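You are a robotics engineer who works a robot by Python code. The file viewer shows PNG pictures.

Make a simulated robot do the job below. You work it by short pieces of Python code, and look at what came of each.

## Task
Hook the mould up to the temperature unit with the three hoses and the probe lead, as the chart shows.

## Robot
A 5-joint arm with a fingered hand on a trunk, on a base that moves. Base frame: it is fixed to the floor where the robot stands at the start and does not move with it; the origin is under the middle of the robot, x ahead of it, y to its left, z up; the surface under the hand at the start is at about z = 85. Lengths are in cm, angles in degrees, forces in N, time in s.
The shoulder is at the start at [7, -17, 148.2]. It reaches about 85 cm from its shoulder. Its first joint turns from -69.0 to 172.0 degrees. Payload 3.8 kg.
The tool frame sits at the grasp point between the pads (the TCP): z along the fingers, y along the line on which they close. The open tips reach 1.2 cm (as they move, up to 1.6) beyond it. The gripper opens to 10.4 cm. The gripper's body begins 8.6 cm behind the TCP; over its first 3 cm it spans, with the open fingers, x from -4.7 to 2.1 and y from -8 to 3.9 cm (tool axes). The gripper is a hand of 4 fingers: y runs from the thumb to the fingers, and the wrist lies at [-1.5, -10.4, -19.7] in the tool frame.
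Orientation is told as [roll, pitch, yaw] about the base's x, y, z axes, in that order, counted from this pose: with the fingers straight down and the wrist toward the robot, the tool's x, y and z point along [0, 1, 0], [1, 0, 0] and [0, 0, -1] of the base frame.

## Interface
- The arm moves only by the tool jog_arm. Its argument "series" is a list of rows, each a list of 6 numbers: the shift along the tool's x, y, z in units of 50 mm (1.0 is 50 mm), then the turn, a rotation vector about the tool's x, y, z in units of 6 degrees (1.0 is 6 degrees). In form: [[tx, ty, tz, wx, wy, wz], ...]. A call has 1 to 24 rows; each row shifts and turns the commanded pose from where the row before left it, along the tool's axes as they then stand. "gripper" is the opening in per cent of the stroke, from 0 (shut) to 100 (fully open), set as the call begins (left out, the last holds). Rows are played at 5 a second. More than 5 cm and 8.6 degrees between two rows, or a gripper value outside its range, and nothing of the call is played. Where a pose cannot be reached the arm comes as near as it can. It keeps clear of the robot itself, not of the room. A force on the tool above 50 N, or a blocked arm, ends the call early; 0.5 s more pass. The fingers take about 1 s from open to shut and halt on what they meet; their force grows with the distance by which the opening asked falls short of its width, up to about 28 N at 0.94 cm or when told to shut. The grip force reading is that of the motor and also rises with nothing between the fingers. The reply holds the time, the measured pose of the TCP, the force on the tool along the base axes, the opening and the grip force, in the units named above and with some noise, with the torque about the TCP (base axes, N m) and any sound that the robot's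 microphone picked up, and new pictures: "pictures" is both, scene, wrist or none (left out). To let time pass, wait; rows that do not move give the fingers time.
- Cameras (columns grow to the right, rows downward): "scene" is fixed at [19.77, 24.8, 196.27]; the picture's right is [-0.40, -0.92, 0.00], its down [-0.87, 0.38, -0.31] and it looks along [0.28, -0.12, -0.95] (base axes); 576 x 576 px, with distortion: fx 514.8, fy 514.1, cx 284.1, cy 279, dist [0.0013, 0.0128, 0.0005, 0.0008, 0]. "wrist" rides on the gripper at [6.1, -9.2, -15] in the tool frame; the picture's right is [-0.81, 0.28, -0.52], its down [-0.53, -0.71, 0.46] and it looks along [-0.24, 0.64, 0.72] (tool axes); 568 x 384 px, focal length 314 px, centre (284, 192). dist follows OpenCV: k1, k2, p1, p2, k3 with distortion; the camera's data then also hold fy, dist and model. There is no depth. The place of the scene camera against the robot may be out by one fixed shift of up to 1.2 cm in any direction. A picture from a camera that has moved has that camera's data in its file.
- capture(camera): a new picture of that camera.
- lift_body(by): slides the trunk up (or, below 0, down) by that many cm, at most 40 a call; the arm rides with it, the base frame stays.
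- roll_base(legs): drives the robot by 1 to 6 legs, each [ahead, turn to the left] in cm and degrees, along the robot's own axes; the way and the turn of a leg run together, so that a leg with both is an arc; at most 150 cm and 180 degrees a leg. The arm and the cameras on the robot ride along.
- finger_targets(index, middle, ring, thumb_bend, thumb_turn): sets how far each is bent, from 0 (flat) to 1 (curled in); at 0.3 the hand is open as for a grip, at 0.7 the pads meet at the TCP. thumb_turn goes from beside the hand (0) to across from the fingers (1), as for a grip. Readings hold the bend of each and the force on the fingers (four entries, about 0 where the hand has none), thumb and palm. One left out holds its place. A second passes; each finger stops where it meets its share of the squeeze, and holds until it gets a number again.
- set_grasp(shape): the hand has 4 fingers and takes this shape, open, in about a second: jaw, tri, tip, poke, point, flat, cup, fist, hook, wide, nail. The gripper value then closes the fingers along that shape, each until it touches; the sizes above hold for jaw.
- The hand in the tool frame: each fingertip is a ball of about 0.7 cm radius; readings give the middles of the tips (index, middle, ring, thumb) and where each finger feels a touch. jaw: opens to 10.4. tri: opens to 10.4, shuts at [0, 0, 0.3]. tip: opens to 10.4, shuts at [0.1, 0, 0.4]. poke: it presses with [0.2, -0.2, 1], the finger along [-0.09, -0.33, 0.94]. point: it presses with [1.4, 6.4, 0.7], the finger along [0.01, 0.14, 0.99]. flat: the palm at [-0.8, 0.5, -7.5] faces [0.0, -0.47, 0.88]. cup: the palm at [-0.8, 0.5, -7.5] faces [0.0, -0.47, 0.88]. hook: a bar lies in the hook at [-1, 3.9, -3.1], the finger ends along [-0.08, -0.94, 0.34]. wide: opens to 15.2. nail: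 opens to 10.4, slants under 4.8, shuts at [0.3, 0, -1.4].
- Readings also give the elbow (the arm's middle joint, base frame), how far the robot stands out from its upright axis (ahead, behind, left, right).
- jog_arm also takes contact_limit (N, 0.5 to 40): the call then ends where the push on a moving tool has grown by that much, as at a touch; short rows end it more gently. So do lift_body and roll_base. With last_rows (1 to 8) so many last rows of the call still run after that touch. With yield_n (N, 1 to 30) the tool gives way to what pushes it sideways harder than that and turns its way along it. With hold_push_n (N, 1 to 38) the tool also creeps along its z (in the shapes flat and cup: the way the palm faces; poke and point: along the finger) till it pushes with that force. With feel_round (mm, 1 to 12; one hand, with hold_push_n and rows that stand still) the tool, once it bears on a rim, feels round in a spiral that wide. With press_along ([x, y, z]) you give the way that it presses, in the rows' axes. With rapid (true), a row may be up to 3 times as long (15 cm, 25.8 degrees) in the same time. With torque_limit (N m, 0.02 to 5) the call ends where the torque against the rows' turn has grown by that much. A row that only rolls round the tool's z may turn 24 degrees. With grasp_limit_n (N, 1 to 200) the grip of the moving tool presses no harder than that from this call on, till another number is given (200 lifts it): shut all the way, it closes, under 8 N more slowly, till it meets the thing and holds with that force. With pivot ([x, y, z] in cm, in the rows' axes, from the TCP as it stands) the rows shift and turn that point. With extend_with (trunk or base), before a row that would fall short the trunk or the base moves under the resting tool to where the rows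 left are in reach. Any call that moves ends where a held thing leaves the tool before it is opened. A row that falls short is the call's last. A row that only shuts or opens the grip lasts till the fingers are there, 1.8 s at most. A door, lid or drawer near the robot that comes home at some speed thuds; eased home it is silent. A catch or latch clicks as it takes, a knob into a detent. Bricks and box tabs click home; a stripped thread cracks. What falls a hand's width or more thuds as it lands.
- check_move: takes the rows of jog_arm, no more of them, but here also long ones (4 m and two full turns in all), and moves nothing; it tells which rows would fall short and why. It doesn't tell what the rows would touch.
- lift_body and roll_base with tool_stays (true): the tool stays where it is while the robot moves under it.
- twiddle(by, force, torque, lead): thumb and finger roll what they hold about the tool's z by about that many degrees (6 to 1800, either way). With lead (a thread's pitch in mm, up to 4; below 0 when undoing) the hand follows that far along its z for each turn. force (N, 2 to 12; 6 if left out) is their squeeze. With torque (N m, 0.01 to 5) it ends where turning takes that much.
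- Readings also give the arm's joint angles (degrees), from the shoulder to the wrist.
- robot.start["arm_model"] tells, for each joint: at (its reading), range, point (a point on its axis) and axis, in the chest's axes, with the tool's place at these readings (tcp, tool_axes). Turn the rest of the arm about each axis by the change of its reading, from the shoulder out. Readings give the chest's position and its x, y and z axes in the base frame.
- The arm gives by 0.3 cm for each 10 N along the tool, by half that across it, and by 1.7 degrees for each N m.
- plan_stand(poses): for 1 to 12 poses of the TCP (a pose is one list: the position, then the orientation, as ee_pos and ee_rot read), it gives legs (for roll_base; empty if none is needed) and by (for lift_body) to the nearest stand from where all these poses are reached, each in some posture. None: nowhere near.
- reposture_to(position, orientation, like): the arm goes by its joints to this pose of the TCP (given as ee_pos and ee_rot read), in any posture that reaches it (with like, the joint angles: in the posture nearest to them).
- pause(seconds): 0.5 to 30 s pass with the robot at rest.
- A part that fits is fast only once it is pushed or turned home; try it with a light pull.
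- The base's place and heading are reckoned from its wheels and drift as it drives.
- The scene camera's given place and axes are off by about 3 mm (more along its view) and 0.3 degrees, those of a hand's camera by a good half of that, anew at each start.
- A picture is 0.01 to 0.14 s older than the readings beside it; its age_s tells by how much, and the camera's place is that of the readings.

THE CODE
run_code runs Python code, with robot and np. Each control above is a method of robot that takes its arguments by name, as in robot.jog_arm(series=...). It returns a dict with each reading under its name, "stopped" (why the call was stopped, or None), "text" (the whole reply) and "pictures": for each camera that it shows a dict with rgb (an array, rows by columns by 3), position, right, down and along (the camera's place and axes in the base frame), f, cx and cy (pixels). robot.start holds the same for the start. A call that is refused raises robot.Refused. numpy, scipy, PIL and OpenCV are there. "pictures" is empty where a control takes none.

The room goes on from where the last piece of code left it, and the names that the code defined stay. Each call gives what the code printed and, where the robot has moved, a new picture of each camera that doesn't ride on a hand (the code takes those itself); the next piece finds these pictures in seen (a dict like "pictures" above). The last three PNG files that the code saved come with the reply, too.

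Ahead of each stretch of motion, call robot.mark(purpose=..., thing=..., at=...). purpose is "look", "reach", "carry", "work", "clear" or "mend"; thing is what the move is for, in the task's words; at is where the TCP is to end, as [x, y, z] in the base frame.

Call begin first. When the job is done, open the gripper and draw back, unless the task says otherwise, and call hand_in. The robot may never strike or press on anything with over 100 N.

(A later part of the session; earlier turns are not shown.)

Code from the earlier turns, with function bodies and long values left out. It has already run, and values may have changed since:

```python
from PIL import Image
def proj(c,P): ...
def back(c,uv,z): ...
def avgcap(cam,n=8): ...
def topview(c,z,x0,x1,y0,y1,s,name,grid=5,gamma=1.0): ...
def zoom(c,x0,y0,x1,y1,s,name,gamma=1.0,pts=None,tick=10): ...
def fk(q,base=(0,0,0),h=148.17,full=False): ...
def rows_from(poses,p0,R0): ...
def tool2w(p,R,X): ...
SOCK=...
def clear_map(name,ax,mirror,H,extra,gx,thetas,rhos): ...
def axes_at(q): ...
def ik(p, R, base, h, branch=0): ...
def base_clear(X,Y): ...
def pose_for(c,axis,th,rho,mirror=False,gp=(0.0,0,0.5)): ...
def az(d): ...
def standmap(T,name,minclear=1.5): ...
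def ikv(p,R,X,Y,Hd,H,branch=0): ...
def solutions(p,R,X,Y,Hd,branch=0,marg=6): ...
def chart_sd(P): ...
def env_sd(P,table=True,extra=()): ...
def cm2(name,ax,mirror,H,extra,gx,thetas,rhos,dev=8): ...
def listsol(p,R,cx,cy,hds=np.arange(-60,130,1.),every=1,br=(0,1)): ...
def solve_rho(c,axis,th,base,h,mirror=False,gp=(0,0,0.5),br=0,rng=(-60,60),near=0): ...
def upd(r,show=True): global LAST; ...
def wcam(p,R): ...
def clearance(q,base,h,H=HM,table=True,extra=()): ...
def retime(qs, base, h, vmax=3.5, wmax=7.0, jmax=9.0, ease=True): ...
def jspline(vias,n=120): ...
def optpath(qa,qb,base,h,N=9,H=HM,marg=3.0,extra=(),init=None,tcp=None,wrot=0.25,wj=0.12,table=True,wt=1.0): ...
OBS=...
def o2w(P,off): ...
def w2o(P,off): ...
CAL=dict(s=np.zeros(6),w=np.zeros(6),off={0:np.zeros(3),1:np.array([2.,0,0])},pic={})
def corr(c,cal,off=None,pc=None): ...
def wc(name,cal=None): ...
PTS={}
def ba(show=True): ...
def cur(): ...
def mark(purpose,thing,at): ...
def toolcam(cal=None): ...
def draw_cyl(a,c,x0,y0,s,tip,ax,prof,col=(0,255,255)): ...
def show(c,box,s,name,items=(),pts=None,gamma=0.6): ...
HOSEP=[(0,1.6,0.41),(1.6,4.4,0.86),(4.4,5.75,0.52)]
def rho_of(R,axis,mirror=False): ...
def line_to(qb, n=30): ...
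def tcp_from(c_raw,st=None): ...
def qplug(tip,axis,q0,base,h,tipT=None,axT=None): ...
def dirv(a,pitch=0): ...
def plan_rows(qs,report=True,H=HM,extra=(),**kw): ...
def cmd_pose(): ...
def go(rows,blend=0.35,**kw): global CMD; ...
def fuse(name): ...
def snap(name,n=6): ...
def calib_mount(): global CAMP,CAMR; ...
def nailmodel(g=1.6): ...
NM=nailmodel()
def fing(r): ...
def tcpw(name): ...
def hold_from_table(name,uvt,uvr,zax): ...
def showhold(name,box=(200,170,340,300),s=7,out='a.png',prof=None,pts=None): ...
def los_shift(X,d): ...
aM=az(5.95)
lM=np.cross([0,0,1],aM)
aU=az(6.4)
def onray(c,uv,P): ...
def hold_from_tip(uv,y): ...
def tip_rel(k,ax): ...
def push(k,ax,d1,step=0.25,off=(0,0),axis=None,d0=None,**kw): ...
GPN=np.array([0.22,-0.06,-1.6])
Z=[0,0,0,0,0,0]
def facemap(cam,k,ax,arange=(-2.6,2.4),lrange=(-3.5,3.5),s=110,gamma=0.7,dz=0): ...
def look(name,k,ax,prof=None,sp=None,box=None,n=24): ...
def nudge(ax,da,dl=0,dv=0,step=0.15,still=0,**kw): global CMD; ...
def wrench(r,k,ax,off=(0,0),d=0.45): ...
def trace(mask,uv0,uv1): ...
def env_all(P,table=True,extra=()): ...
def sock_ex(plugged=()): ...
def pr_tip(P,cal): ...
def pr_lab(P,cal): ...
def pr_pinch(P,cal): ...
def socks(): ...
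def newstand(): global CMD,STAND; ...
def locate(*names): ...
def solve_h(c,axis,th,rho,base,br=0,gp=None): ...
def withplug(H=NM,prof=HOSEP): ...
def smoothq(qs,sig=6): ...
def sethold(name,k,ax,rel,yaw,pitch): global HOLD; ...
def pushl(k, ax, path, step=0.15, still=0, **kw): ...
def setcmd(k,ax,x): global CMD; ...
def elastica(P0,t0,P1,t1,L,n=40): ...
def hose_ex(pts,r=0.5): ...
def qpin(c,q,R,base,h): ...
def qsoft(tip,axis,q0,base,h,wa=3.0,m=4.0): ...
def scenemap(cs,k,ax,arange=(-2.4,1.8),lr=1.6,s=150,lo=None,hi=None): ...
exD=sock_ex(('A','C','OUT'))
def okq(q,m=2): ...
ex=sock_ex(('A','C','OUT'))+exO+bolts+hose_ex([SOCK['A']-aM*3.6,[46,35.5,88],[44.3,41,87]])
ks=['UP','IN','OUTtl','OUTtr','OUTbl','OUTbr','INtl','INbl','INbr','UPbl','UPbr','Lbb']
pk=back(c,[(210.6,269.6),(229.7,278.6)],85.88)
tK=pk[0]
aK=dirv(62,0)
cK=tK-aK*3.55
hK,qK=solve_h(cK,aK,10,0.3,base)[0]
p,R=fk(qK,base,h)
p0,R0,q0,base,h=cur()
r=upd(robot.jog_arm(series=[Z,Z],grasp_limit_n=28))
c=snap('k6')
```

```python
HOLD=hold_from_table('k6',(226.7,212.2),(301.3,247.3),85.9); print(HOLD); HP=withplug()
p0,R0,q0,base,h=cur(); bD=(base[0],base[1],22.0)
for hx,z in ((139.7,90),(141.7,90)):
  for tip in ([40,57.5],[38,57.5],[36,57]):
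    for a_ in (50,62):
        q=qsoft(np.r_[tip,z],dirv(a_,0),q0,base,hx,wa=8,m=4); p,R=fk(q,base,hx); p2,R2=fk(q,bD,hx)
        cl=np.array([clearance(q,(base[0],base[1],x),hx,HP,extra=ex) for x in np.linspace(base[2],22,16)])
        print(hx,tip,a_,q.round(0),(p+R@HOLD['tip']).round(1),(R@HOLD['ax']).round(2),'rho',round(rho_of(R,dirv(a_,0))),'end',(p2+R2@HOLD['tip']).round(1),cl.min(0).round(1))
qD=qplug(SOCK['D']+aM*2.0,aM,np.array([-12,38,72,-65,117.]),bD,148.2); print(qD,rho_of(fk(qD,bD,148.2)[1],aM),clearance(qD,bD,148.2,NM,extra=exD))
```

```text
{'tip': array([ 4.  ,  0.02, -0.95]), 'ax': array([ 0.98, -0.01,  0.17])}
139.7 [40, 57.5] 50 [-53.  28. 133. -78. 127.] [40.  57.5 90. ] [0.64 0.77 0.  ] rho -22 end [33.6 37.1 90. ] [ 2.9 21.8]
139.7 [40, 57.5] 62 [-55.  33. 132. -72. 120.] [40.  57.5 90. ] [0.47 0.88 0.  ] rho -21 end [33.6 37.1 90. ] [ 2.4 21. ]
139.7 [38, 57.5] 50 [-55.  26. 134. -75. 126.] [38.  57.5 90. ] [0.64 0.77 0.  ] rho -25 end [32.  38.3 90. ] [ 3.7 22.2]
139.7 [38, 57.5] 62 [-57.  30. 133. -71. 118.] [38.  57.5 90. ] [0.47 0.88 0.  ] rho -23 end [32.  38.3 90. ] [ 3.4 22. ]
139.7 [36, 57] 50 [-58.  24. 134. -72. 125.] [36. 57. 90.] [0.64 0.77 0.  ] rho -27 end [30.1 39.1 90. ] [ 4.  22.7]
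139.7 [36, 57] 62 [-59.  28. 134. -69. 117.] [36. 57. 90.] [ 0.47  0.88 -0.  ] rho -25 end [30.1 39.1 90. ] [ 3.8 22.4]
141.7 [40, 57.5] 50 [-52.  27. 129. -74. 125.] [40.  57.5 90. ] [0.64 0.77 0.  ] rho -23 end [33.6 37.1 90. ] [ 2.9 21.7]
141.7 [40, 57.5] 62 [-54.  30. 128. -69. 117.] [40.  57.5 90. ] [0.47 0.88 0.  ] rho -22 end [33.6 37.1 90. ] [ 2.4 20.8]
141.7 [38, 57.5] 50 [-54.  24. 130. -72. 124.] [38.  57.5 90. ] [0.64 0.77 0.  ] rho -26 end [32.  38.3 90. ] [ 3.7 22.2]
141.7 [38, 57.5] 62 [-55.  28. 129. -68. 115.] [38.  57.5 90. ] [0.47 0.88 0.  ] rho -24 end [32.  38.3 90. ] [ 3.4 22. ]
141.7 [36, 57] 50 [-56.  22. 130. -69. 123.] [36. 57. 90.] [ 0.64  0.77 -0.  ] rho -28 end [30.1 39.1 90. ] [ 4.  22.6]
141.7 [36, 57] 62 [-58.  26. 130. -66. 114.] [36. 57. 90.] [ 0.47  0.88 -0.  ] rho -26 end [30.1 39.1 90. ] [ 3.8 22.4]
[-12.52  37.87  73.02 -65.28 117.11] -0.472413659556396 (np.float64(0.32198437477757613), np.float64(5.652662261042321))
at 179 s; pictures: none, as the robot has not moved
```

```python
mark('carry','black hose, free plug to port D',SOCK['D']-aM*4.5+[0,0,-1.6])
r=upd(robot.lift_body(by=10.0)); CMD=None
p0,R0,q0,base,h=cur()
q1=qsoft(np.array([41,58,93.]),dirv(55,0),q0,base,h,wa=8,m=4); print(q1)
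rows,poses=plan_rows(line_to(q1),H=HP,extra=ex,vmax=2.2)
r=go(rows); fing(r)
c=snap('k7'); Image.fromarray(c['rgb']).resize((1136,768),Image.LANCZOS).save('a.png')
```

```text
t 180.8 stop None pos [50.75, 53.55, 94.06] rot [10.0, -0.3, -26.9] F [0.0, -0.3, -0.5] gap 0.99 gf 13.1
   q [-55.4, 63.8, 133.3, -84.9, 141.5] base [3.71, 57.07, 59.0] chest [3.76, 57.03, 138.51]
   | touch: [[0.36, 0.82, -1.43], -, -, [0.27, -0.85, -1.5]]
[-55.37  36.15 140.   -81.67 128.87]
rows 9 max [0.18 0.36 0.13 0.42 0.05 0.24] hand clear 6.5 at 8 arm 16.2
t 183.0 stop None pos [36.73, 55.85, 91.4] rot [11.2, 19.8, -34.2] F [-0.5, -0.5, -0.3] gap 1.0 gf 12.9
   q [-55.4, 36.3, 140.2, -81.7, 129.3] base [3.72, 57.08, 59.0] chest [3.71, 57.03, 138.52]
   | touch: [[0.33, 0.79, -1.4], -, -, [0.28, -0.9, -1.52]]
   | joints allow a turn about the tool's z of: [0.0, 0.0]
   meas-cmd [-0.05  0.08  0.15] [0.08 0.33 0.14]
  ff [13.0, 0.0, 0.1, 0.1, 13.0, 0.1] tips [0.24, 1.2, -1.32] [0.25, -1.41, -1.48] touch [[0.33, 0.79, -1.4], None, None, [0.28, -0.9, -1.52]] bend [0.74, 1.0, 1.0, 0.5, 1.0]
at 183 s; pictures: scene, a.png
```

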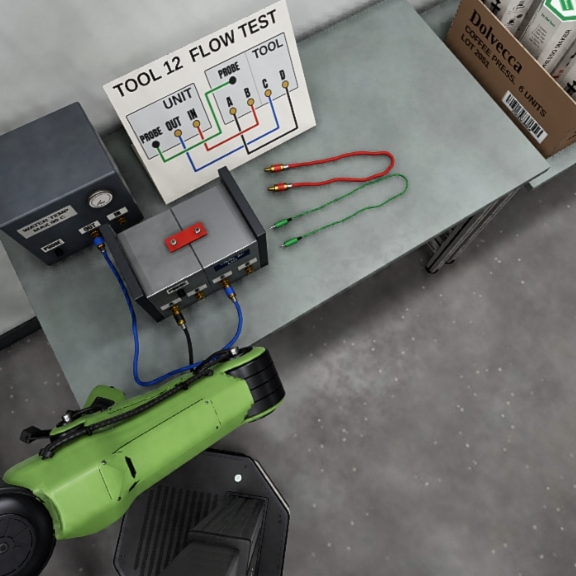

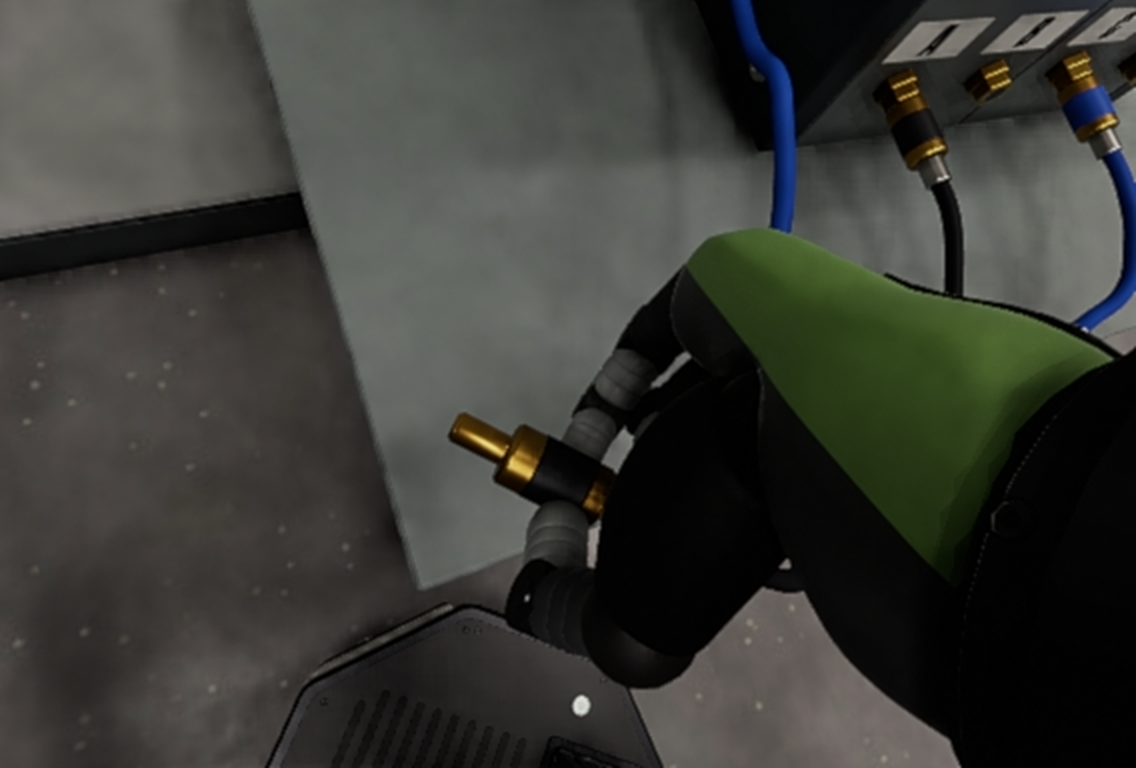

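```python
r=upd(robot.roll_base(legs=[[0,-36]])); newstand(); fing(r)
r=upd(robot.lift_body(by=9.7)); CMD=None; fing(r)
c=snap('k8'); Image.fromarray(c['rgb']).resize((1136,768),Image.LANCZOS).save('a.png')
p0,R0,q0,base,h=cur(); print(base,h,p0+R0@HOLD['tip'])
```

```text
t 185.4 stop None pos [29.79, 36.7, 91.26] rot [11.1, 19.8, -70.1] F [-0.2, -0.1, -0.8] gap 1.02 gf 12.4
   q [-55.5, 36.4, 140.0, -81.4, 129.2] base [4.06, 56.99, 22.9] chest [3.73, 57.04, 138.51]
   | touch: [[0.28, 0.8, -1.54], -, -, [0.33, -1.07, -1.44]]
  ff [14.1, 0.0, 0.0, 0.1, 14.1, 0.0] tips [0.35, 1.18, -1.44] [0.31, -1.45, -1.55] touch [[0.28, 0.8, -1.54], None, None, [0.33, -1.07, -1.44]] bend [0.74, 1.0, 1.0, 0.5, 1.0]
t 187.1 stop None pos [29.84, 36.53, 100.91] rot [11.1, 19.8, -70.1] F [0.2, 0.3, -0.4] gap 1.01 gf 12.2
   q [-55.5, 36.4, 139.8, -81.3, 129.3] base [4.06, 56.98, 23.0] chest [3.76, 57.12, 148.16]
   | touch: [[0.34, 0.8, -1.45], -, -, [0.27, -0.98, -1.5]]
  ff [13.1, 0.1, 0.0, 0.0, 13.1, 0.0] tips [0.36, 1.2, -1.31] [0.31, -1.45, -1.55] touch [[0.34, 0.8, -1.45], None, None, [0.27, -0.98, -1.5]] bend [0.74, 1.0, 1.0, 0.5, 1.0]
(np.float64(5.423520219940503), np.float64(57.215407500208435), np.float64(21.939540284254985)) 148.16 [ 34.86  36.8  102.5 ]
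at 187 s; pictures: scene, a.png
```

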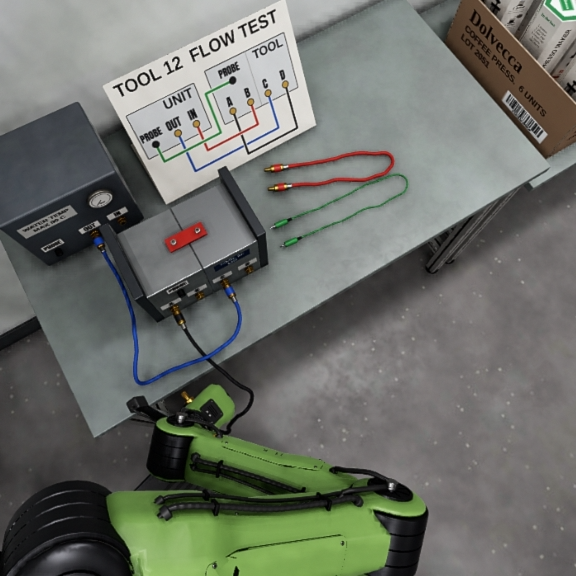

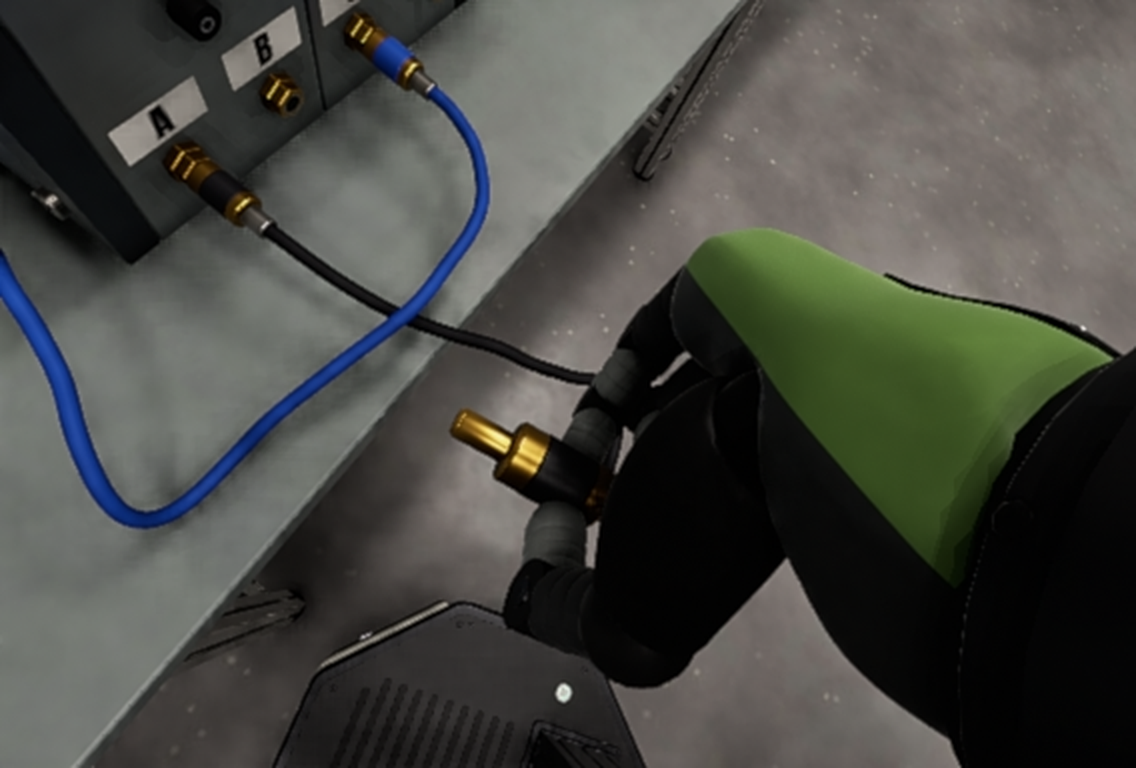

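```python
c=wc('k8'); ks=['B','MP','Atl','Atr','Abl','Abr','Btl','Btr','Bbl','Bbr','Cbl','Lfb']
zoom(c,40,0,200,140,7,'a.png',0.55,[PTS[k] for k in ks]); print({k:u.round(1).tolist() for k,u in zip(ks,proj(c,[PTS[k] for k in ks]))})
showhold('k8',(200,190,330,290),6,'b.png')
```

```text
{'B': [140.2, 53.0], 'MP': [96.3, 14.4], 'Atl': [47.6, 70.7], 'Atr': [90.5, 40.3], 'Abl': [59.4, 86.7], 'Abr': [98.6, 57.7], 'Btl': [103.7, 30.4], 'Btr': [140.6, 4.7], 'Bbl': [110.6, 48.4], 'Bbr': [145.0, 22.7], 'Cbl': [155.3, 15.2], 'Lfb': [61.4, 135.8]}
at 187 s; pictures: a.png, b.png
```

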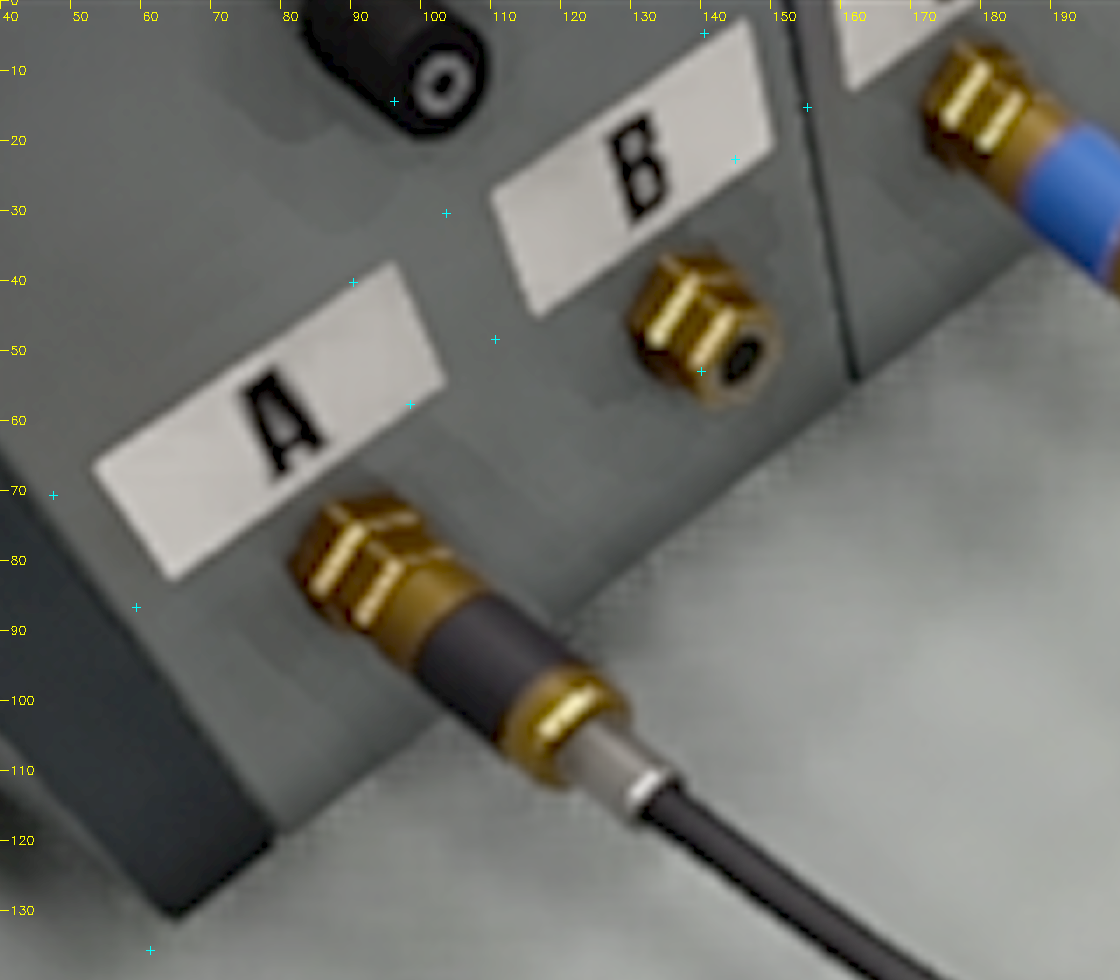

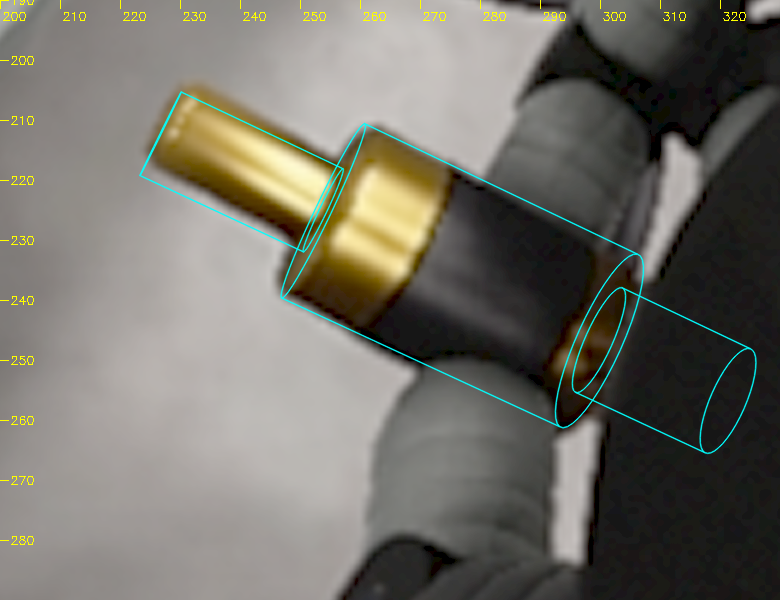

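```python
OBS['k8']={'B':(145.7,51.3),'MP':(103.4,11.8),'Atl':(52.9,66.4),'Atr':(96.3,37.0),'Abl':(64.4,83.4),'Abr':(103.9,54.7),'Btl':(109.8,27.2),'Btr':(146.8,2.2),'Bbl':(116.7,45.7),'Bbr':(150.9,20.8),'Cbl':(161.2,13.2),'Lfb':(65.0,131.5)}
locate('k8'); p0,R0,q0,base,h=cur(); print(base)
cs=corr(avgcap('scene',8),CAL['s']); print(back(cs,[(237,301),(240,315),(238,330),(228,343),(205,358)],[89.4,89,88.5,88,87.5][0]).round(1))
ex=sock_ex(('A','C','OUT'))+hose_ex([SOCK['C']-aM*3.6,[48,22.2,89.3],[44.5,24,88.5],[42,29,88],[42,44,87.5]])+hose_ex([SOCK['A']-aM*3.6,[44,32,88],[38,29,86]])
qa=qplug(SOCK['D']-aM*4.0-lM*0.9+[0,0,1.0],aM,np.array([-20,38,85,-70,122.]),base,h)
qb=qplug(SOCK['D']-aM*1.0-lM*0.05+[0,0,-0.1],aM,qa,base,h)
qs=optpath(q0,qa,base,h,H=HP,marg=np.array([4,4,4,4,4,4,3.5,3,2]),extra=ex)
qs=smoothq(jspline(np.vstack([qs[::10],qs[-1:],qb])),4)
rows,poses=plan_rows(qs,H=HP,extra=ex,vmax=2.4)
for p,R in poses: print((p+R@HOLD['tip']).round(1),(R@HOLD['ax']).round(2),(env_sd(tool2w(p,R,HP[:,:3]),True,ex)-HP[:,3]).min().round(1))
```

```text
off [ 1.22 -0.23  0.04] change [-0.03  0.71  1.09] res [-0.4 -0.5 -0.6 -0.4  0.6  0.1  0.1  0.1  0.3 -0.7  0.2 -0.  -0.1  0.4 -0.1  0.7 -0.5  0.  -0.2 -0.  -0.1  0.4  0.6  0.2]
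(np.float64(4.967793155925137), np.float64(56.85818463930866), np.float64(23.026129079194327))
[[50.6 21.6 89.4]
 [47.4 22.1 89.4]
 [44.6 23.7 89.4]
 [42.8 26.6 89.4]
 [41.8 32.1 89.4]]
rows 16 max [0.29 0.43 0.22 0.39 0.02 0.19] hand clear 0.6 at 15 arm 8.1
[ 35.3  36.4 101.9] [0.94 0.34 0.02] 14.9
[ 36.5  35.  101. ] [0.94 0.33 0.01] 13.5
[ 37.8  33.4 100. ] [0.95 0.31 0.01] 12.0
[39.1 31.7 99. ] [0.96 0.3  0.01] 10.6
[40.4 30.1 98. ] [0.96 0.28 0.  ] 9.3
[41.7 28.4 97.1] [0.97 0.26 0.  ] 8.1
[43.  26.8 96.1] [0.97 0.24 0.  ] 6.9
[44.3 25.1 95.2] [0.97 0.22 0.  ] 5.8
[45.6 23.3 94.3] [0.98 0.2  0.  ] 4.6
[46.9 21.6 93.5] [0.98 0.18 0.  ] 3.5
[48.2 19.9 92.6] [ 0.99  0.16 -0.  ] 3.2
[49.5 18.1 91.8] [ 0.99  0.14 -0.  ] 2.5
[50.8 16.3 91. ] [ 0.99  0.12 -0.  ] 2.1
[52.5 15.2 90.1] [1.  0.1 0. ] 2.3
[53.9 15.9 89.6] [0.99 0.1  0.  ] 1.4
[54.5 16.4 89.4] [0.99 0.1  0.  ] 0.6
at 187 s; pictures: none, as the robot has not moved
```

```python
r=go(rows); fing(r)
c,cs=look('k9','D',aM)
```

```text
t 190.7 stop None pos [49.35, 16.56, 87.85] rot [10.0, 0.1, -84.8] F [-0.1, -0.2, 0.2] gap 1.0 gf 12.9
   q [-18.9, 39.0, 78.1, -66.2, 121.9] base [4.06, 56.98, 23.0] chest [3.75, 57.12, 148.16]
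   | touch: [[0.34, 0.85, -1.42], -, -, [0.4, -0.85, -1.5]]
   | joints allow a turn about the tool's z of: [0.0, 0.0]
   meas-cmd [-0.13  0.27  0.07] [ 0.18 -0.05  0.01]
  ff [13.6, 0.1, 0.0, 0.0, 14.2, 0.1] tips [0.36, 1.2, -1.31] [0.38, -1.42, -1.45] touch [[0.34, 0.85, -1.42], None, None, [0.4, -0.85, -1.5]] bend [0.74, 1.0, 1.0, 0.5, 1.0]
model tip rel [-1.12  0.19 -0.05] wrist cam (a,l,v) [-1.29  9.41 14.32] scene cam [-35.08  11.48 105.95]
e_perp (l,v) 0.8357790755275576 -0.5490658766580757
at 191 s; pictures: scene, a.png
```

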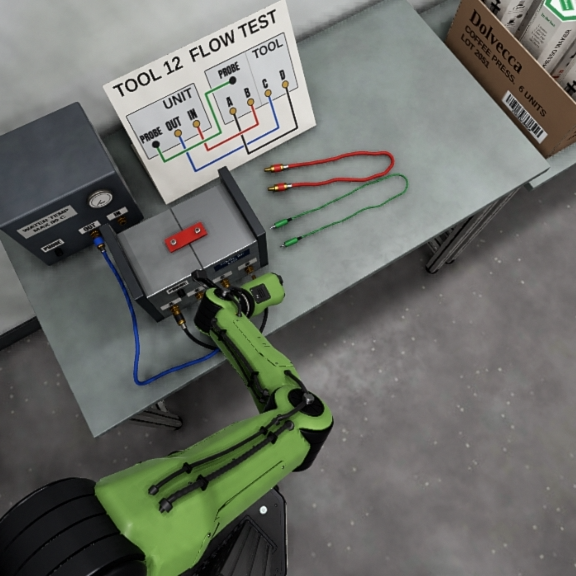

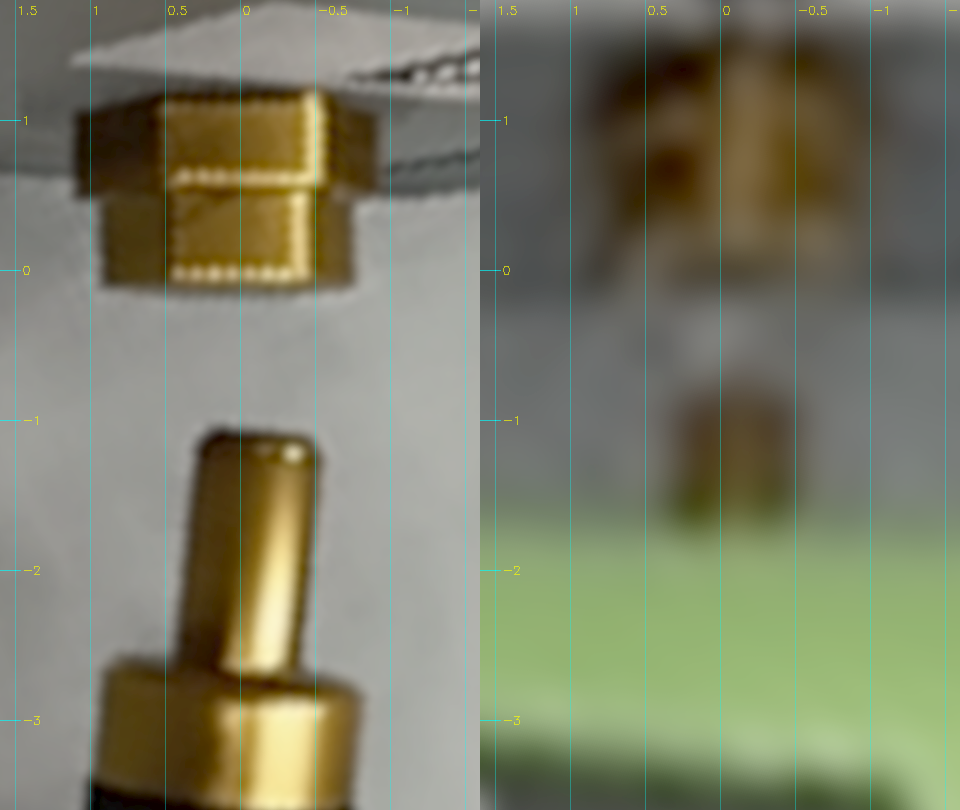

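```python
H0=dict(HOLD); sethold('k9','D',aM,(-0.98,0.03,0.42),-1.5,8.5)
mark('work','black hose plug into port D',SOCK['D']-aM*1.9+[0,0,-1.7])
p0,R0,q0,base,h=cur(); ap=dirv(5.95,6.5); print(ap)
pts=[(-0.75,0.0,0.1),(-0.45,0,-0.04),(-0.2,0,-0.04),(0.05,0,-0.02),(0.3,0,0.0)]
q=q0; poses=[]
for x in pts:
    q=qplug(SOCK['D']+aM*x[0]+lM*x[1]+[0,0,x[2]],ap,q,base,h); poses.append(fk(q,base,h))
CMD=None
r=go(rows_from(poses,*cmd_pose()),contact_limit=4); fing(r); print(tip_rel('D',aM)); wrench(r,'D',aM)
c,cs=look('k10','D',aM)
```

```text
{'tip': array([ 4.22,  0.18, -1.38]), 'ax': array([1.  , 0.01, 0.03])}
[0.99 0.1  0.11]
t 192.8 stop None pos [50.49, 16.28, 87.54] rot [8.2, -0.4, -83.6] F [0.3, 1.0, 0.4] gap 0.99 gf 12.5
   q [-15.6, 38.4, 74.6, -65.9, 117.6] base [4.06, 56.98, 23.0] chest [3.74, 57.15, 148.16]
   | touch: [[0.37, 0.84, -1.42], -, -, [0.41, -1.05, -1.55]]
   | joints allow a turn about the tool's z of: [0.0, 0.0]
   meas-cmd [-0.06 -0.23 -0.01] [-0.11  0.16  0.22]
  ff [11.8, 0.0, 0.0, 0.0, 13.3, 0.1] tips [0.34, 1.22, -1.29] [0.35, -1.52, -1.53] touch [[0.37, 0.84, -1.42], None, None, [0.41, -1.05, -1.55]] bend [0.74, 1.0, 1.0, 0.5, 1.0]
[ 0.21 -0.23  0.  ]
  F [0.4  0.96 0.4 ] M about hole [ 0.03  0.01 -0.04]
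model tip rel [ 0.21 -0.2  -0.02] wrist cam (a,l,v) [ 0.14  9.27 13.83] scene cam [-35.08  11.48 105.95]
e_perp (l,v) 0.8305918076580922 -0.5568817190851777
at 193 s; pictures: scene, a.png
```

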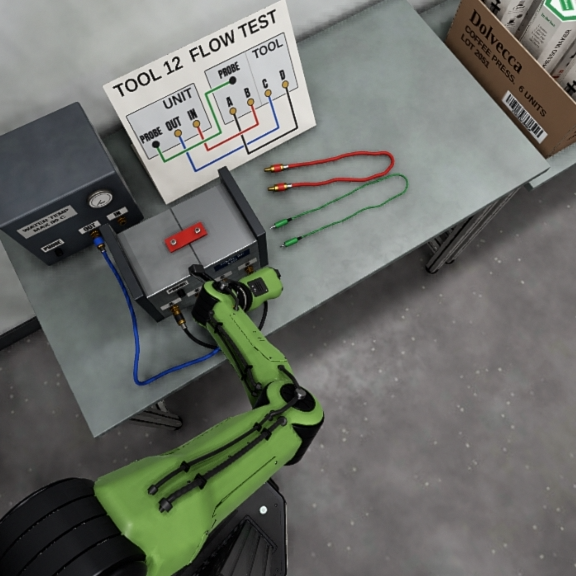

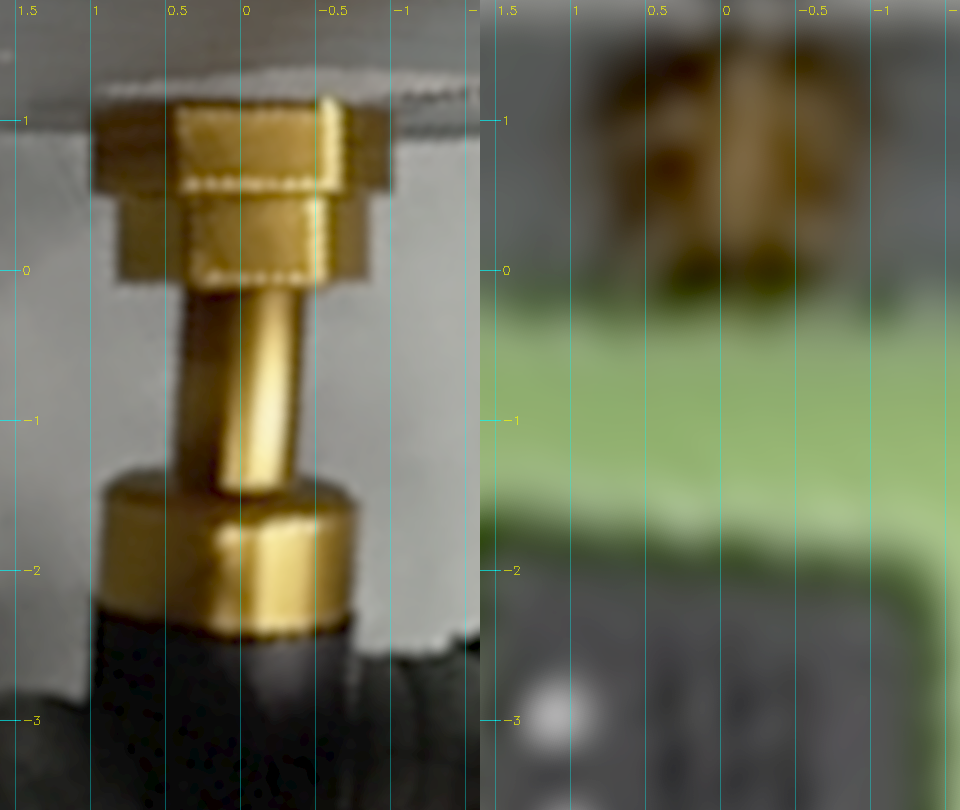

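```python
piv=HOLD['tip']-3.9*HOLD['ax']; axl=np.array([np.cos(np.radians(10)),0.01,np.sin(np.radians(10))]); axl/=np.linalg.norm(axl)
p0,R0,q0,base,h=cur(); ax_now=None
HOLD=dict(tip=piv+3.9*axl,ax=axl); t0=tip_rel('D',aM); a_now=R0@axl; print(t0,a_now)
poses=[]; q=q0
for t in (0.33,0.66,1.0):
    x=t0+(np.array([0.65,-0.08,0.0])-t0)*t; q=qplug(SOCK['D']+aM*x[0]+lM*x[1]+[0,0,x[2]],a_now+(aM-a_now)*t,q,base,h); poses.append(fk(q,base,h))
CMD=None
r=go(rows_from(poses,*cmd_pose()),blend=0); fing(r); print(tip_rel('D',aM)); F=wrench(r,'D',aM)
if abs(F[0])<9:
    setcmd('D',aM,(0.65,-0.08,0)); r=pushl('D',aM,[(0.65,-0.08,0),(2.1,0.35,0.08)],step=0.18,still=2)
c,cs=look('k11','D',aM,n=2)
```

```text
[ 0.24 -0.22 -0.57] [ 0.99  0.1  -0.03]
t 193.9 stop None pos [50.92, 16.38, 87.95] rot [9.6, -0.2, -83.4] F [-3.7, 0.0, -2.9] gap 0.98 gf 28.2
   q [-16.4, 38.9, 75.8, -65.3, 119.0] base [4.05, 56.98, 23.0] chest [3.66, 57.16, 148.13]
   | touch: [[0.36, 0.79, -1.35], -, -, [0.36, -0.9, -1.53]]
   | joints allow a turn about the tool's z of: [0.0, 0.0]
   meas-cmd [-0.01 -0.09 -0.04] [-0.05 -0.4  -0.12]
  ff [18.3, 0.1, 0.0, 0.1, 18.3, 0.0] tips [0.34, 1.22, -1.29] [0.25, -1.4, -1.47] touch [[0.36, 0.79, -1.35], None, None, [0.36, -0.9, -1.53]] bend [0.74, 1.0, 1.0, 0.5, 1.0]
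[ 0.64 -0.16 -0.07]
  F [-3.68  0.38 -2.9 ] M about hole [ 0.04 -0.07 -0.09]
t 196.3 stop None pos [51.47, 16.51, 87.76] rot [9.3, 0.1, -83.8] F [-12.8, -4.9, -2.6] gap 0.95 gf 28.3
   q [-14.2, 38.3, 74.1, -65.7, 117.7] base [4.05, 56.98, 23.0] chest [3.36, 56.99, 148.18]
   | mean force: [-12.46, -4.4, -2.68]
   | touch: [[0.46, 0.92, -1.41], -, -, [0.13, -0.91, -1.59]]
   | joints allow a turn about the tool's z of: [0.0, 0.0]
   meas-cmd [-0.86 -0.55 -0.31] [-0.16 -0.7   0.27]
  ff [26.4, 0.0, 0.0, 0.1, 22.6, 0.0] tips [0.32, 1.2, -1.32] [0.31, -1.28, -1.65] touch [[0.46, 0.92, -1.41], None, None, [0.13, -0.91, -1.59]] bend [0.74, 1.0, 1.0, 0.5, 1.0]
  tip rel [ 1.21 -0.12 -0.28]
  F [-12.85  -3.09  -2.68] M about hole [ 0.01 -0.03 -0.02]
model tip rel [ 1.17 -0.1  -0.25] wrist cam (a,l,v) [ 0.82  9.25 14.24] scene cam [-35.08  11.48 105.95]
e_perp (l,v) 0.8385914267718135 -0.5447608823555654
at 196 s; pictures: scene, a.png
```

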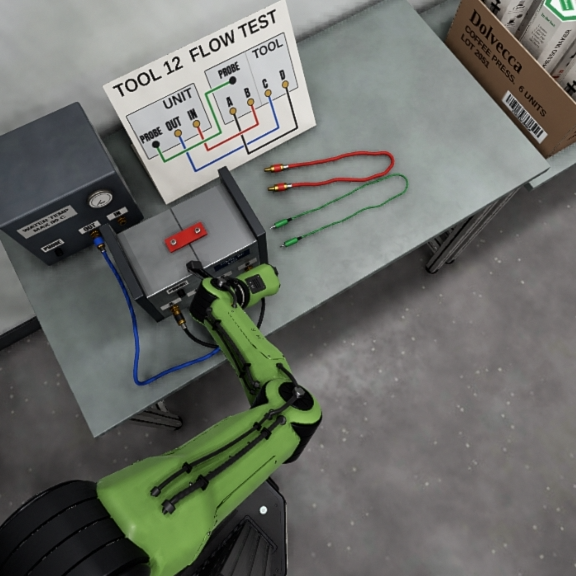

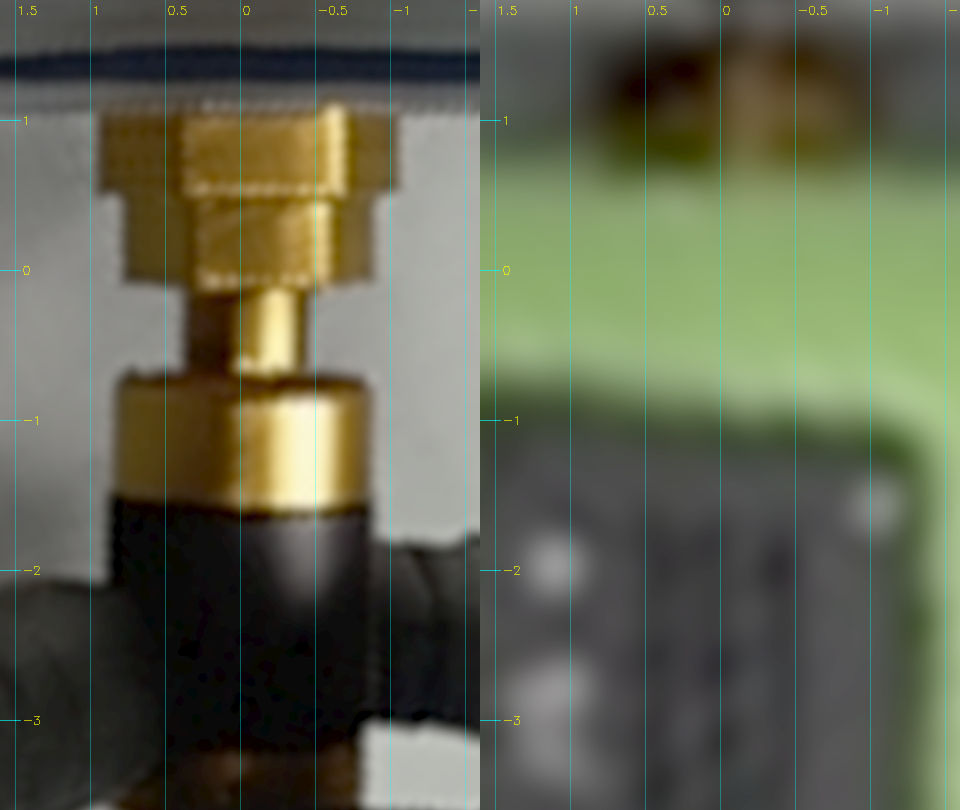

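```python
setcmd('D',aM,(2.1,0.35,0.08))
r=pushl('D',aM,[(2.1,0.35,0.08),(3.1,0.55,0.1)],step=0.18,still=2)
if 'snap' in r['text']:
    setcmd('D',aM,(3.1,0.55,0.1)); r=pushl('D',aM,[(3.1,0.55,0.1),(1.85,-0.05,-0.2),(1.35,-0.1,-0.2)],step=0.4,still=2)
c,cs=look('k12','D',aM,n=16)
```

```text
t 198.0 stop None pos [52.27, 16.82, 87.76] rot [9.2, 0.4, -84.0] F [-17.3, -6.3, -2.2] gap 0.92 gf 28.1
   q [-12.3, 37.8, 72.3, -65.5, 116.5] base [4.05, 56.98, 23.0] chest [3.27, 57.01, 148.14]
   | mean force: [-16.3, -7.19, -2.3]
   | touch: [[0.32, 0.9, -1.4], -, -, [0.08, -0.79, -1.7]]
   | joints allow a turn about the tool's z of: [0.0, 0.0]
   | heard: snap
   meas-cmd [-1.03 -0.55 -0.33] [-0.34 -0.8   0.44]
  ff [27.7, 0.0, 0.0, 0.1, 22.6, 0.1] tips [0.32, 1.2, -1.32] [0.07, -1.21, -1.66] touch [[0.32, 0.9, -1.4], None, None, [0.08, -0.79, -1.7]] bend [0.74, 1.0, 1.0, 0.5, 1.0]
  tip rel [ 2.04  0.08 -0.29]
  F [-16.95  -5.47  -2.3 ] M about hole [-0.02 -0.03  0.06]
t 200.0 stop None pos [52.09, 16.57, 87.63] rot [9.7, 0.2, -83.4] F [4.1, 0.9, -0.6] gap 0.9 gf 27.8
   q [-14.1, 38.4, 73.5, -64.5, 117.7] base [4.06, 56.99, 23.0] chest [3.86, 57.21, 148.15]
   | mean force: [3.11, 1.5, -0.61]
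   | touch: [[0.38, 0.89, -1.36], -, -, [0.19, -0.81, -1.71]]
   | joints allow a turn about the tool's z of: [0.0, 0.0]
   meas-cmd [ 0.46  0.04 -0.16] [ 0.04 -0.3  -0.11]
  ff [23.6, 0.1, 0.0, 0.0, 24.4, 0.1] tips [0.38, 1.22, -1.25] [0.21, -1.24, -1.7] touch [[0.38, 0.89, -1.36], None, None, [0.19, -0.81, -1.71]] bend [0.74, 1.0, 1.0, 0.5, 1.0]
  tip rel [ 1.82 -0.1  -0.38]
  F [ 3.25  1.17 -0.61] M about hole [ 0.03 -0.01 -0.01]
model tip rel [ 1.78 -0.1  -0.39] wrist cam (a,l,v) [ 1.25  9.21 14.12] scene cam [-35.08  11.48 105.95]
e_perp (l,v) 0.8374799774901974 -0.5464680112348923
at 200 s; pictures: scene, a.png
```

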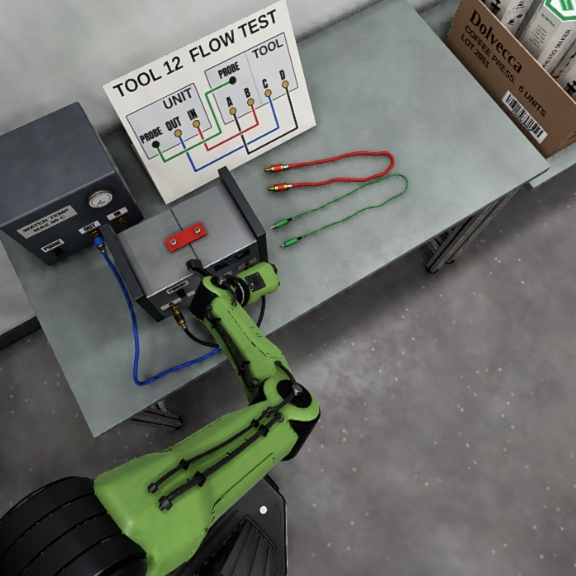

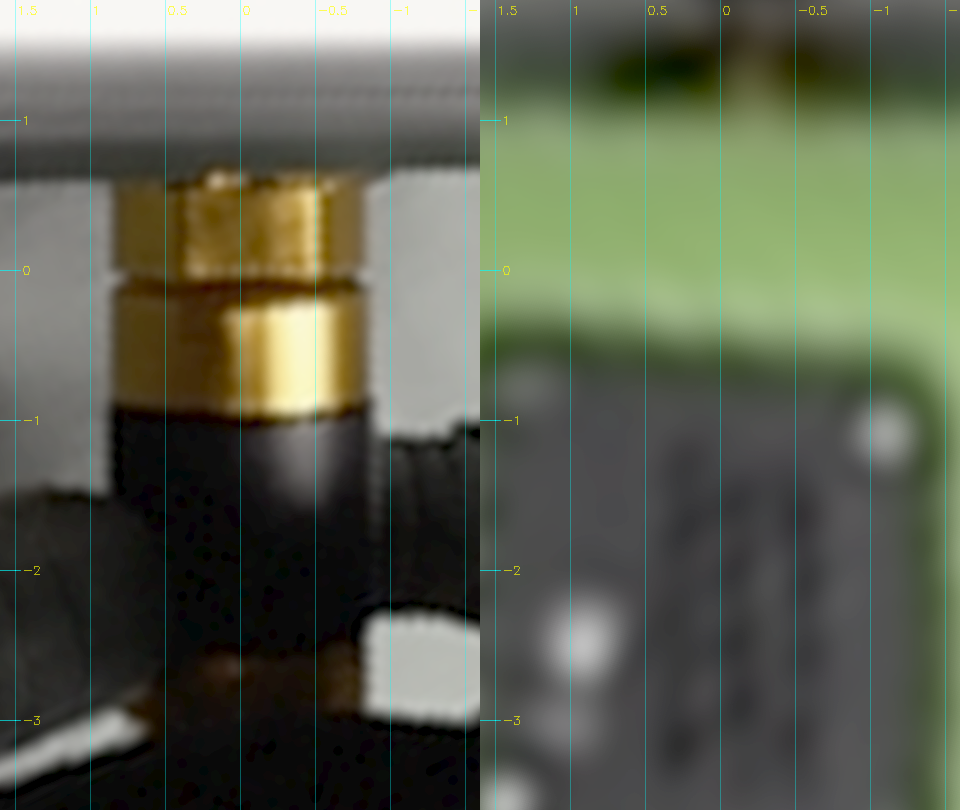

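```python
cs=corr(avgcap('scene',16),CAL['s']); topview(cs,85.7,38,95,-35,30,15,'a.png',grid=5,gamma=0.8)
exB=sock_ex(('A','C','D','OUT'))+hose_ex([SOCK['C']-aM*3.6,[47.4,22.1,89.3],[44.6,23.7,88.8],[42.8,26.6,88.3]])+hose_ex([SOCK['A']-aM*3.6,[44,33,88]])
for th in (10,15):
    print(th,[(rho,(lambda m:(float(m[:-4].min().round(1)),float(m[-4:].min().round(1))))(env_sd(tool2w(*pose_for(SOCK['B']-aM*1.6,aM,th,rho,False,GPN),NM[:,:3]),True,exB)-NM[:,3])) for rho in (-20,-14,-8,-4,0,5,10)])
```

```text
10 [(-20, (-0.1, 3.5)), (-14, (0.4, 2.7)), (-8, (0.7, 1.0)), (-4, (0.6, 0.0)), (0, (0.4, -0.7)), (5, (0.3, -1.6)), (10, (0.3, -0.7))]
15 [(-20, (-0.1, 3.8)), (-14, (0.4, 2.9)), (-8, (0.7, 1.3)), (-4, (0.5, 0.4)), (0, (0.4, -0.3)), (5, (0.3, -1.0)), (10, (0.3, -0.5))]
at 200 s; pictures: a.png
```

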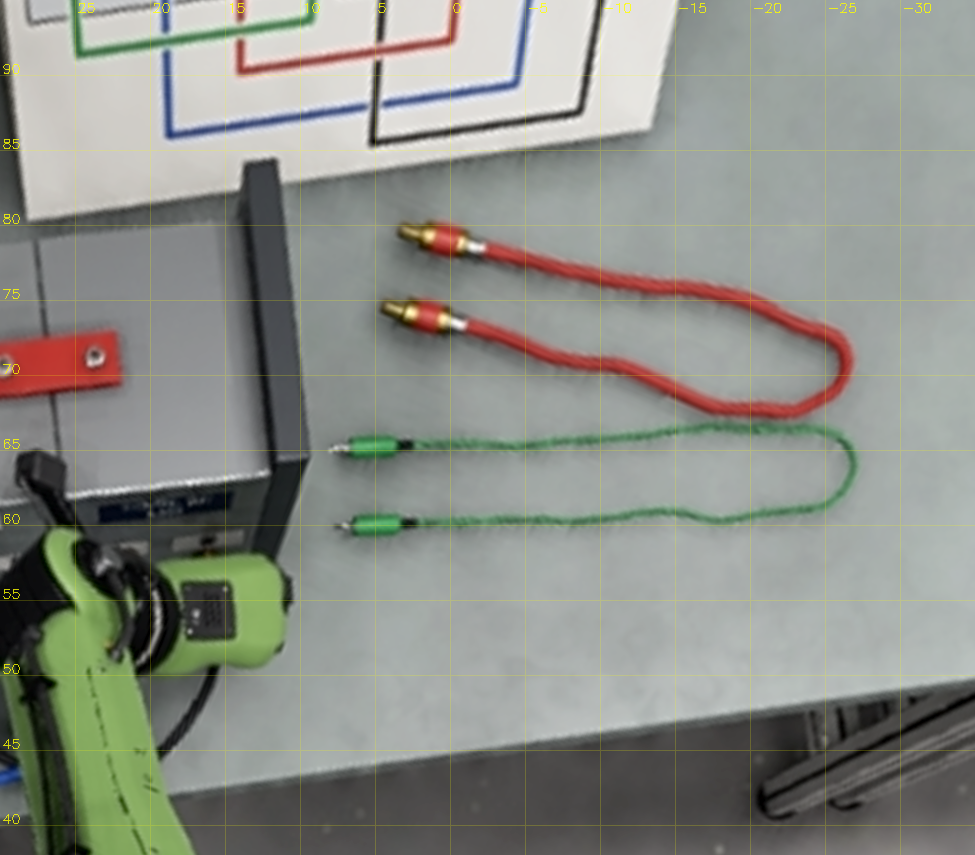

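```python
exG=[(SOCK['MP']-aM*2.5,SOCK['MP']+aM*1.3,0.68),(SOCK['MP']-aM*4.0,SOCK['MP']-aM*2.5,0.4)]
for th in (15,18):
  for pin in (3.55,4.0):
    out=[]
    for rho in (-22,-18,-15,-12,-8):
        P=tool2w(*pose_for(SOCK['B']+aM*(1.95-pin),aM,th,rho,False,GPN),NM[:,:3])
        out.append((rho,float((env_sd(P,True,exB)-NM[:,3]).min().round(2)),float((env_all(P,False,exG)[-2:].min(0)-NM[:,3]).min().round(2))))
    print(th,pin,out)
aG=dirv(91,0)
TASKS={'Gn':(np.array([60.05,4.6,85.72]),aG,(5,15),(-1,2)),'MP':(SOCK['MP']-aM*1.9,aM,(5,15),(-10,35)),'Gf':(np.array([65.3,5.0,85.72]),aG,(5,15),(-1,2)),'UP':(SOCK['UP']-aU*1.9,aU,(5,15),(-8,35)),
 'R1':(np.array([73.7,1.2,85.88]),dirv(77,0),(15,),(-1,2)),'B':(SOCK['B']-aM*1.8,aM,(15,),(-18,-12)),'IN':(SOCK['IN']-aU*0.8,aU,(0,),(-88,-78))}
def feas(name,bx,by,hds=np.arange(-30,121,10),hs=np.arange(104,149,4.0),qm=4,minq4=28):
    c,a,ths,rr=TASKS[name]; out=[]
    for th in ths:
      PR=[pose_for(c,a,th,x,False,GPN) for x in rr]
      for hd in hds:
        for br in (0,1):
          prev=None
          for hx in hs:
            S=[ik(p,R,(bx,by,hd),hx,br) for p,R in PR]
            if S[0] is None or S[1] is None: prev=None; continue
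            sg=(np.sign(S[0][1]),np.sign(S[1][1])); hit=sg[0]!=sg[1] or (prev is not None and prev!=sg[0]); prev=sg[0]
            q=S[0][0] if abs(S[0][1])<abs(S[1][1]) else S[1][0]
            if hit and min(abs(S[0][1]),abs(S[1][1]))<25 and okq(q,qm) and q[2]>minq4: out.append((th,int(hd),int(hx),br))
    return out
import time; t_=time.time()
for bx,by in ((5,57),(8,48),(12,42),(15,35),(18,28),(22,20)):
    print((bx,by),base_clear(np.array([bx]),np.array([by])).round(1))
    for n in TASKS:
        o=feas(n,bx,by); d={}
        for th,hd,hx,br in o: d.setdefault((th,hd),[]).append(hx)
        print('   ',n,' '.join('%d/%d:%d-%d'%(k[0],k[1],min(v),max(v)) for k,v in d.items() if k[0]==max(TASKS[n][2])))
print(time.time()-t_)
```

```text
15 3.55 [(-22, -0.21, 0.82), (-18, 0.1, 0.62), (-15, 0.34, 0.44), (-12, 0.59, 0.29), (-8, 0.71, 0.04)]
15 4.0 [(-22, -0.21, 0.83), (-18, 0.1, 0.66), (-15, 0.34, 0.48), (-12, 0.59, 0.34), (-8, 0.71, 0.13)]
18 3.55 [(-22, -0.21, 0.85), (-18, 0.09, 0.65), (-15, 0.33, 0.48), (-12, 0.58, 0.34), (-8, 0.71, 0.12)]
18 4.0 [(-22, -0.21, 0.88), (-18, 0.09, 0.73), (-15, 0.33, 0.56), (-12, 0.58, 0.43), (-8, 0.71, 0.25)]
(5, 57) [4.7]
    Gn 15/10:116-116 15/30:128-128
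    MP 15/20:136-148 15/30:140-148 15/40:148-148 15/70:148-148
    Gf 15/10:108-108
    UP 15/50:128-140 15/60:140-140 15/70:136-140 15/80:140-140
    R1 
    B 15/0:128-128 15/10:136-148 15/20:148-148
    IN 0/40:104-108
(8, 48) [3.]
    Gn 15/0:112-116 15/30:136-136 15/40:140-140 15/70:116-124
    MP 15/30:140-144 15/40:140-148
    Gf 15/10:116-116 15/40:136-136 15/70:112-120
    UP 15/60:132-140 15/80:140-140
    R1 15/10:108-108 15/20:116-116 15/40:128-128
    B 15/20:132-144 15/30:144-148
    IN 0/40:116-116 0/50:124-124
(12, 42) [1.1]
    Gn 15/0:120-120 15/20:132-132 15/30:140-140 15/40:148-148 15/70:136-136
    MP 15/50:140-148 15/60:140-140
    Gf 15/0:112-112 15/30:136-136 15/40:140-140 15/50:144-144 15/70:136-136
    UP 15/60:140-140 15/70:140-140 15/80:144-144 15/90:144-144
    R1 15/0:104-108 15/10:116-116 15/30:128-128 15/40:136-136
    B 15/30:132-140 15/40:140-148 15/50:148-148
    IN 0/30:104-104 0/40:120-120 0/60:132-132 0/70:136-136
(15, 35) [2.2]
    Gn 15/0:116-120 15/20:136-136 15/30:144-144
    MP 15/60:144-144 15/80:148-148
    Gf 15/0:112-112 15/10:124-124 15/30:136-136 15/40:144-144
    UP 15/70:140-140
    R1 15/0:108-112 15/10:120-120 15/20:124-124 15/40:140-140 15/80:132-136
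    B 15/50:136-140 15/60:148-148
    IN 0/40:116-116 0/70:136-136 0/80:140-140
(18, 28) [4.8]
    Gn 15/0:116-116 15/30:144-144
    MP 
    Gf 15/0:108-112 15/10:120-120 15/30:136-136 15/40:148-148
    UP 
    R1 15/10:120-120 15/40:140-144 15/90:124-128
    B 
    IN 0/40:112-112 0/50:124-124 0/70:136-136 0/80:144-144
(22, 20) [3.4]
    Gn 15/20:124-124 15/30:144-148
    MP 
    Gf 15/10:116-116 15/20:120-120 15/30:132-136
    UP 
    R1 15/-20:124-124
    B 
    IN 0/50:116-116 0/90:148-148
9.011050939559937
at 200 s; pictures: none, as the robot has not moved
```

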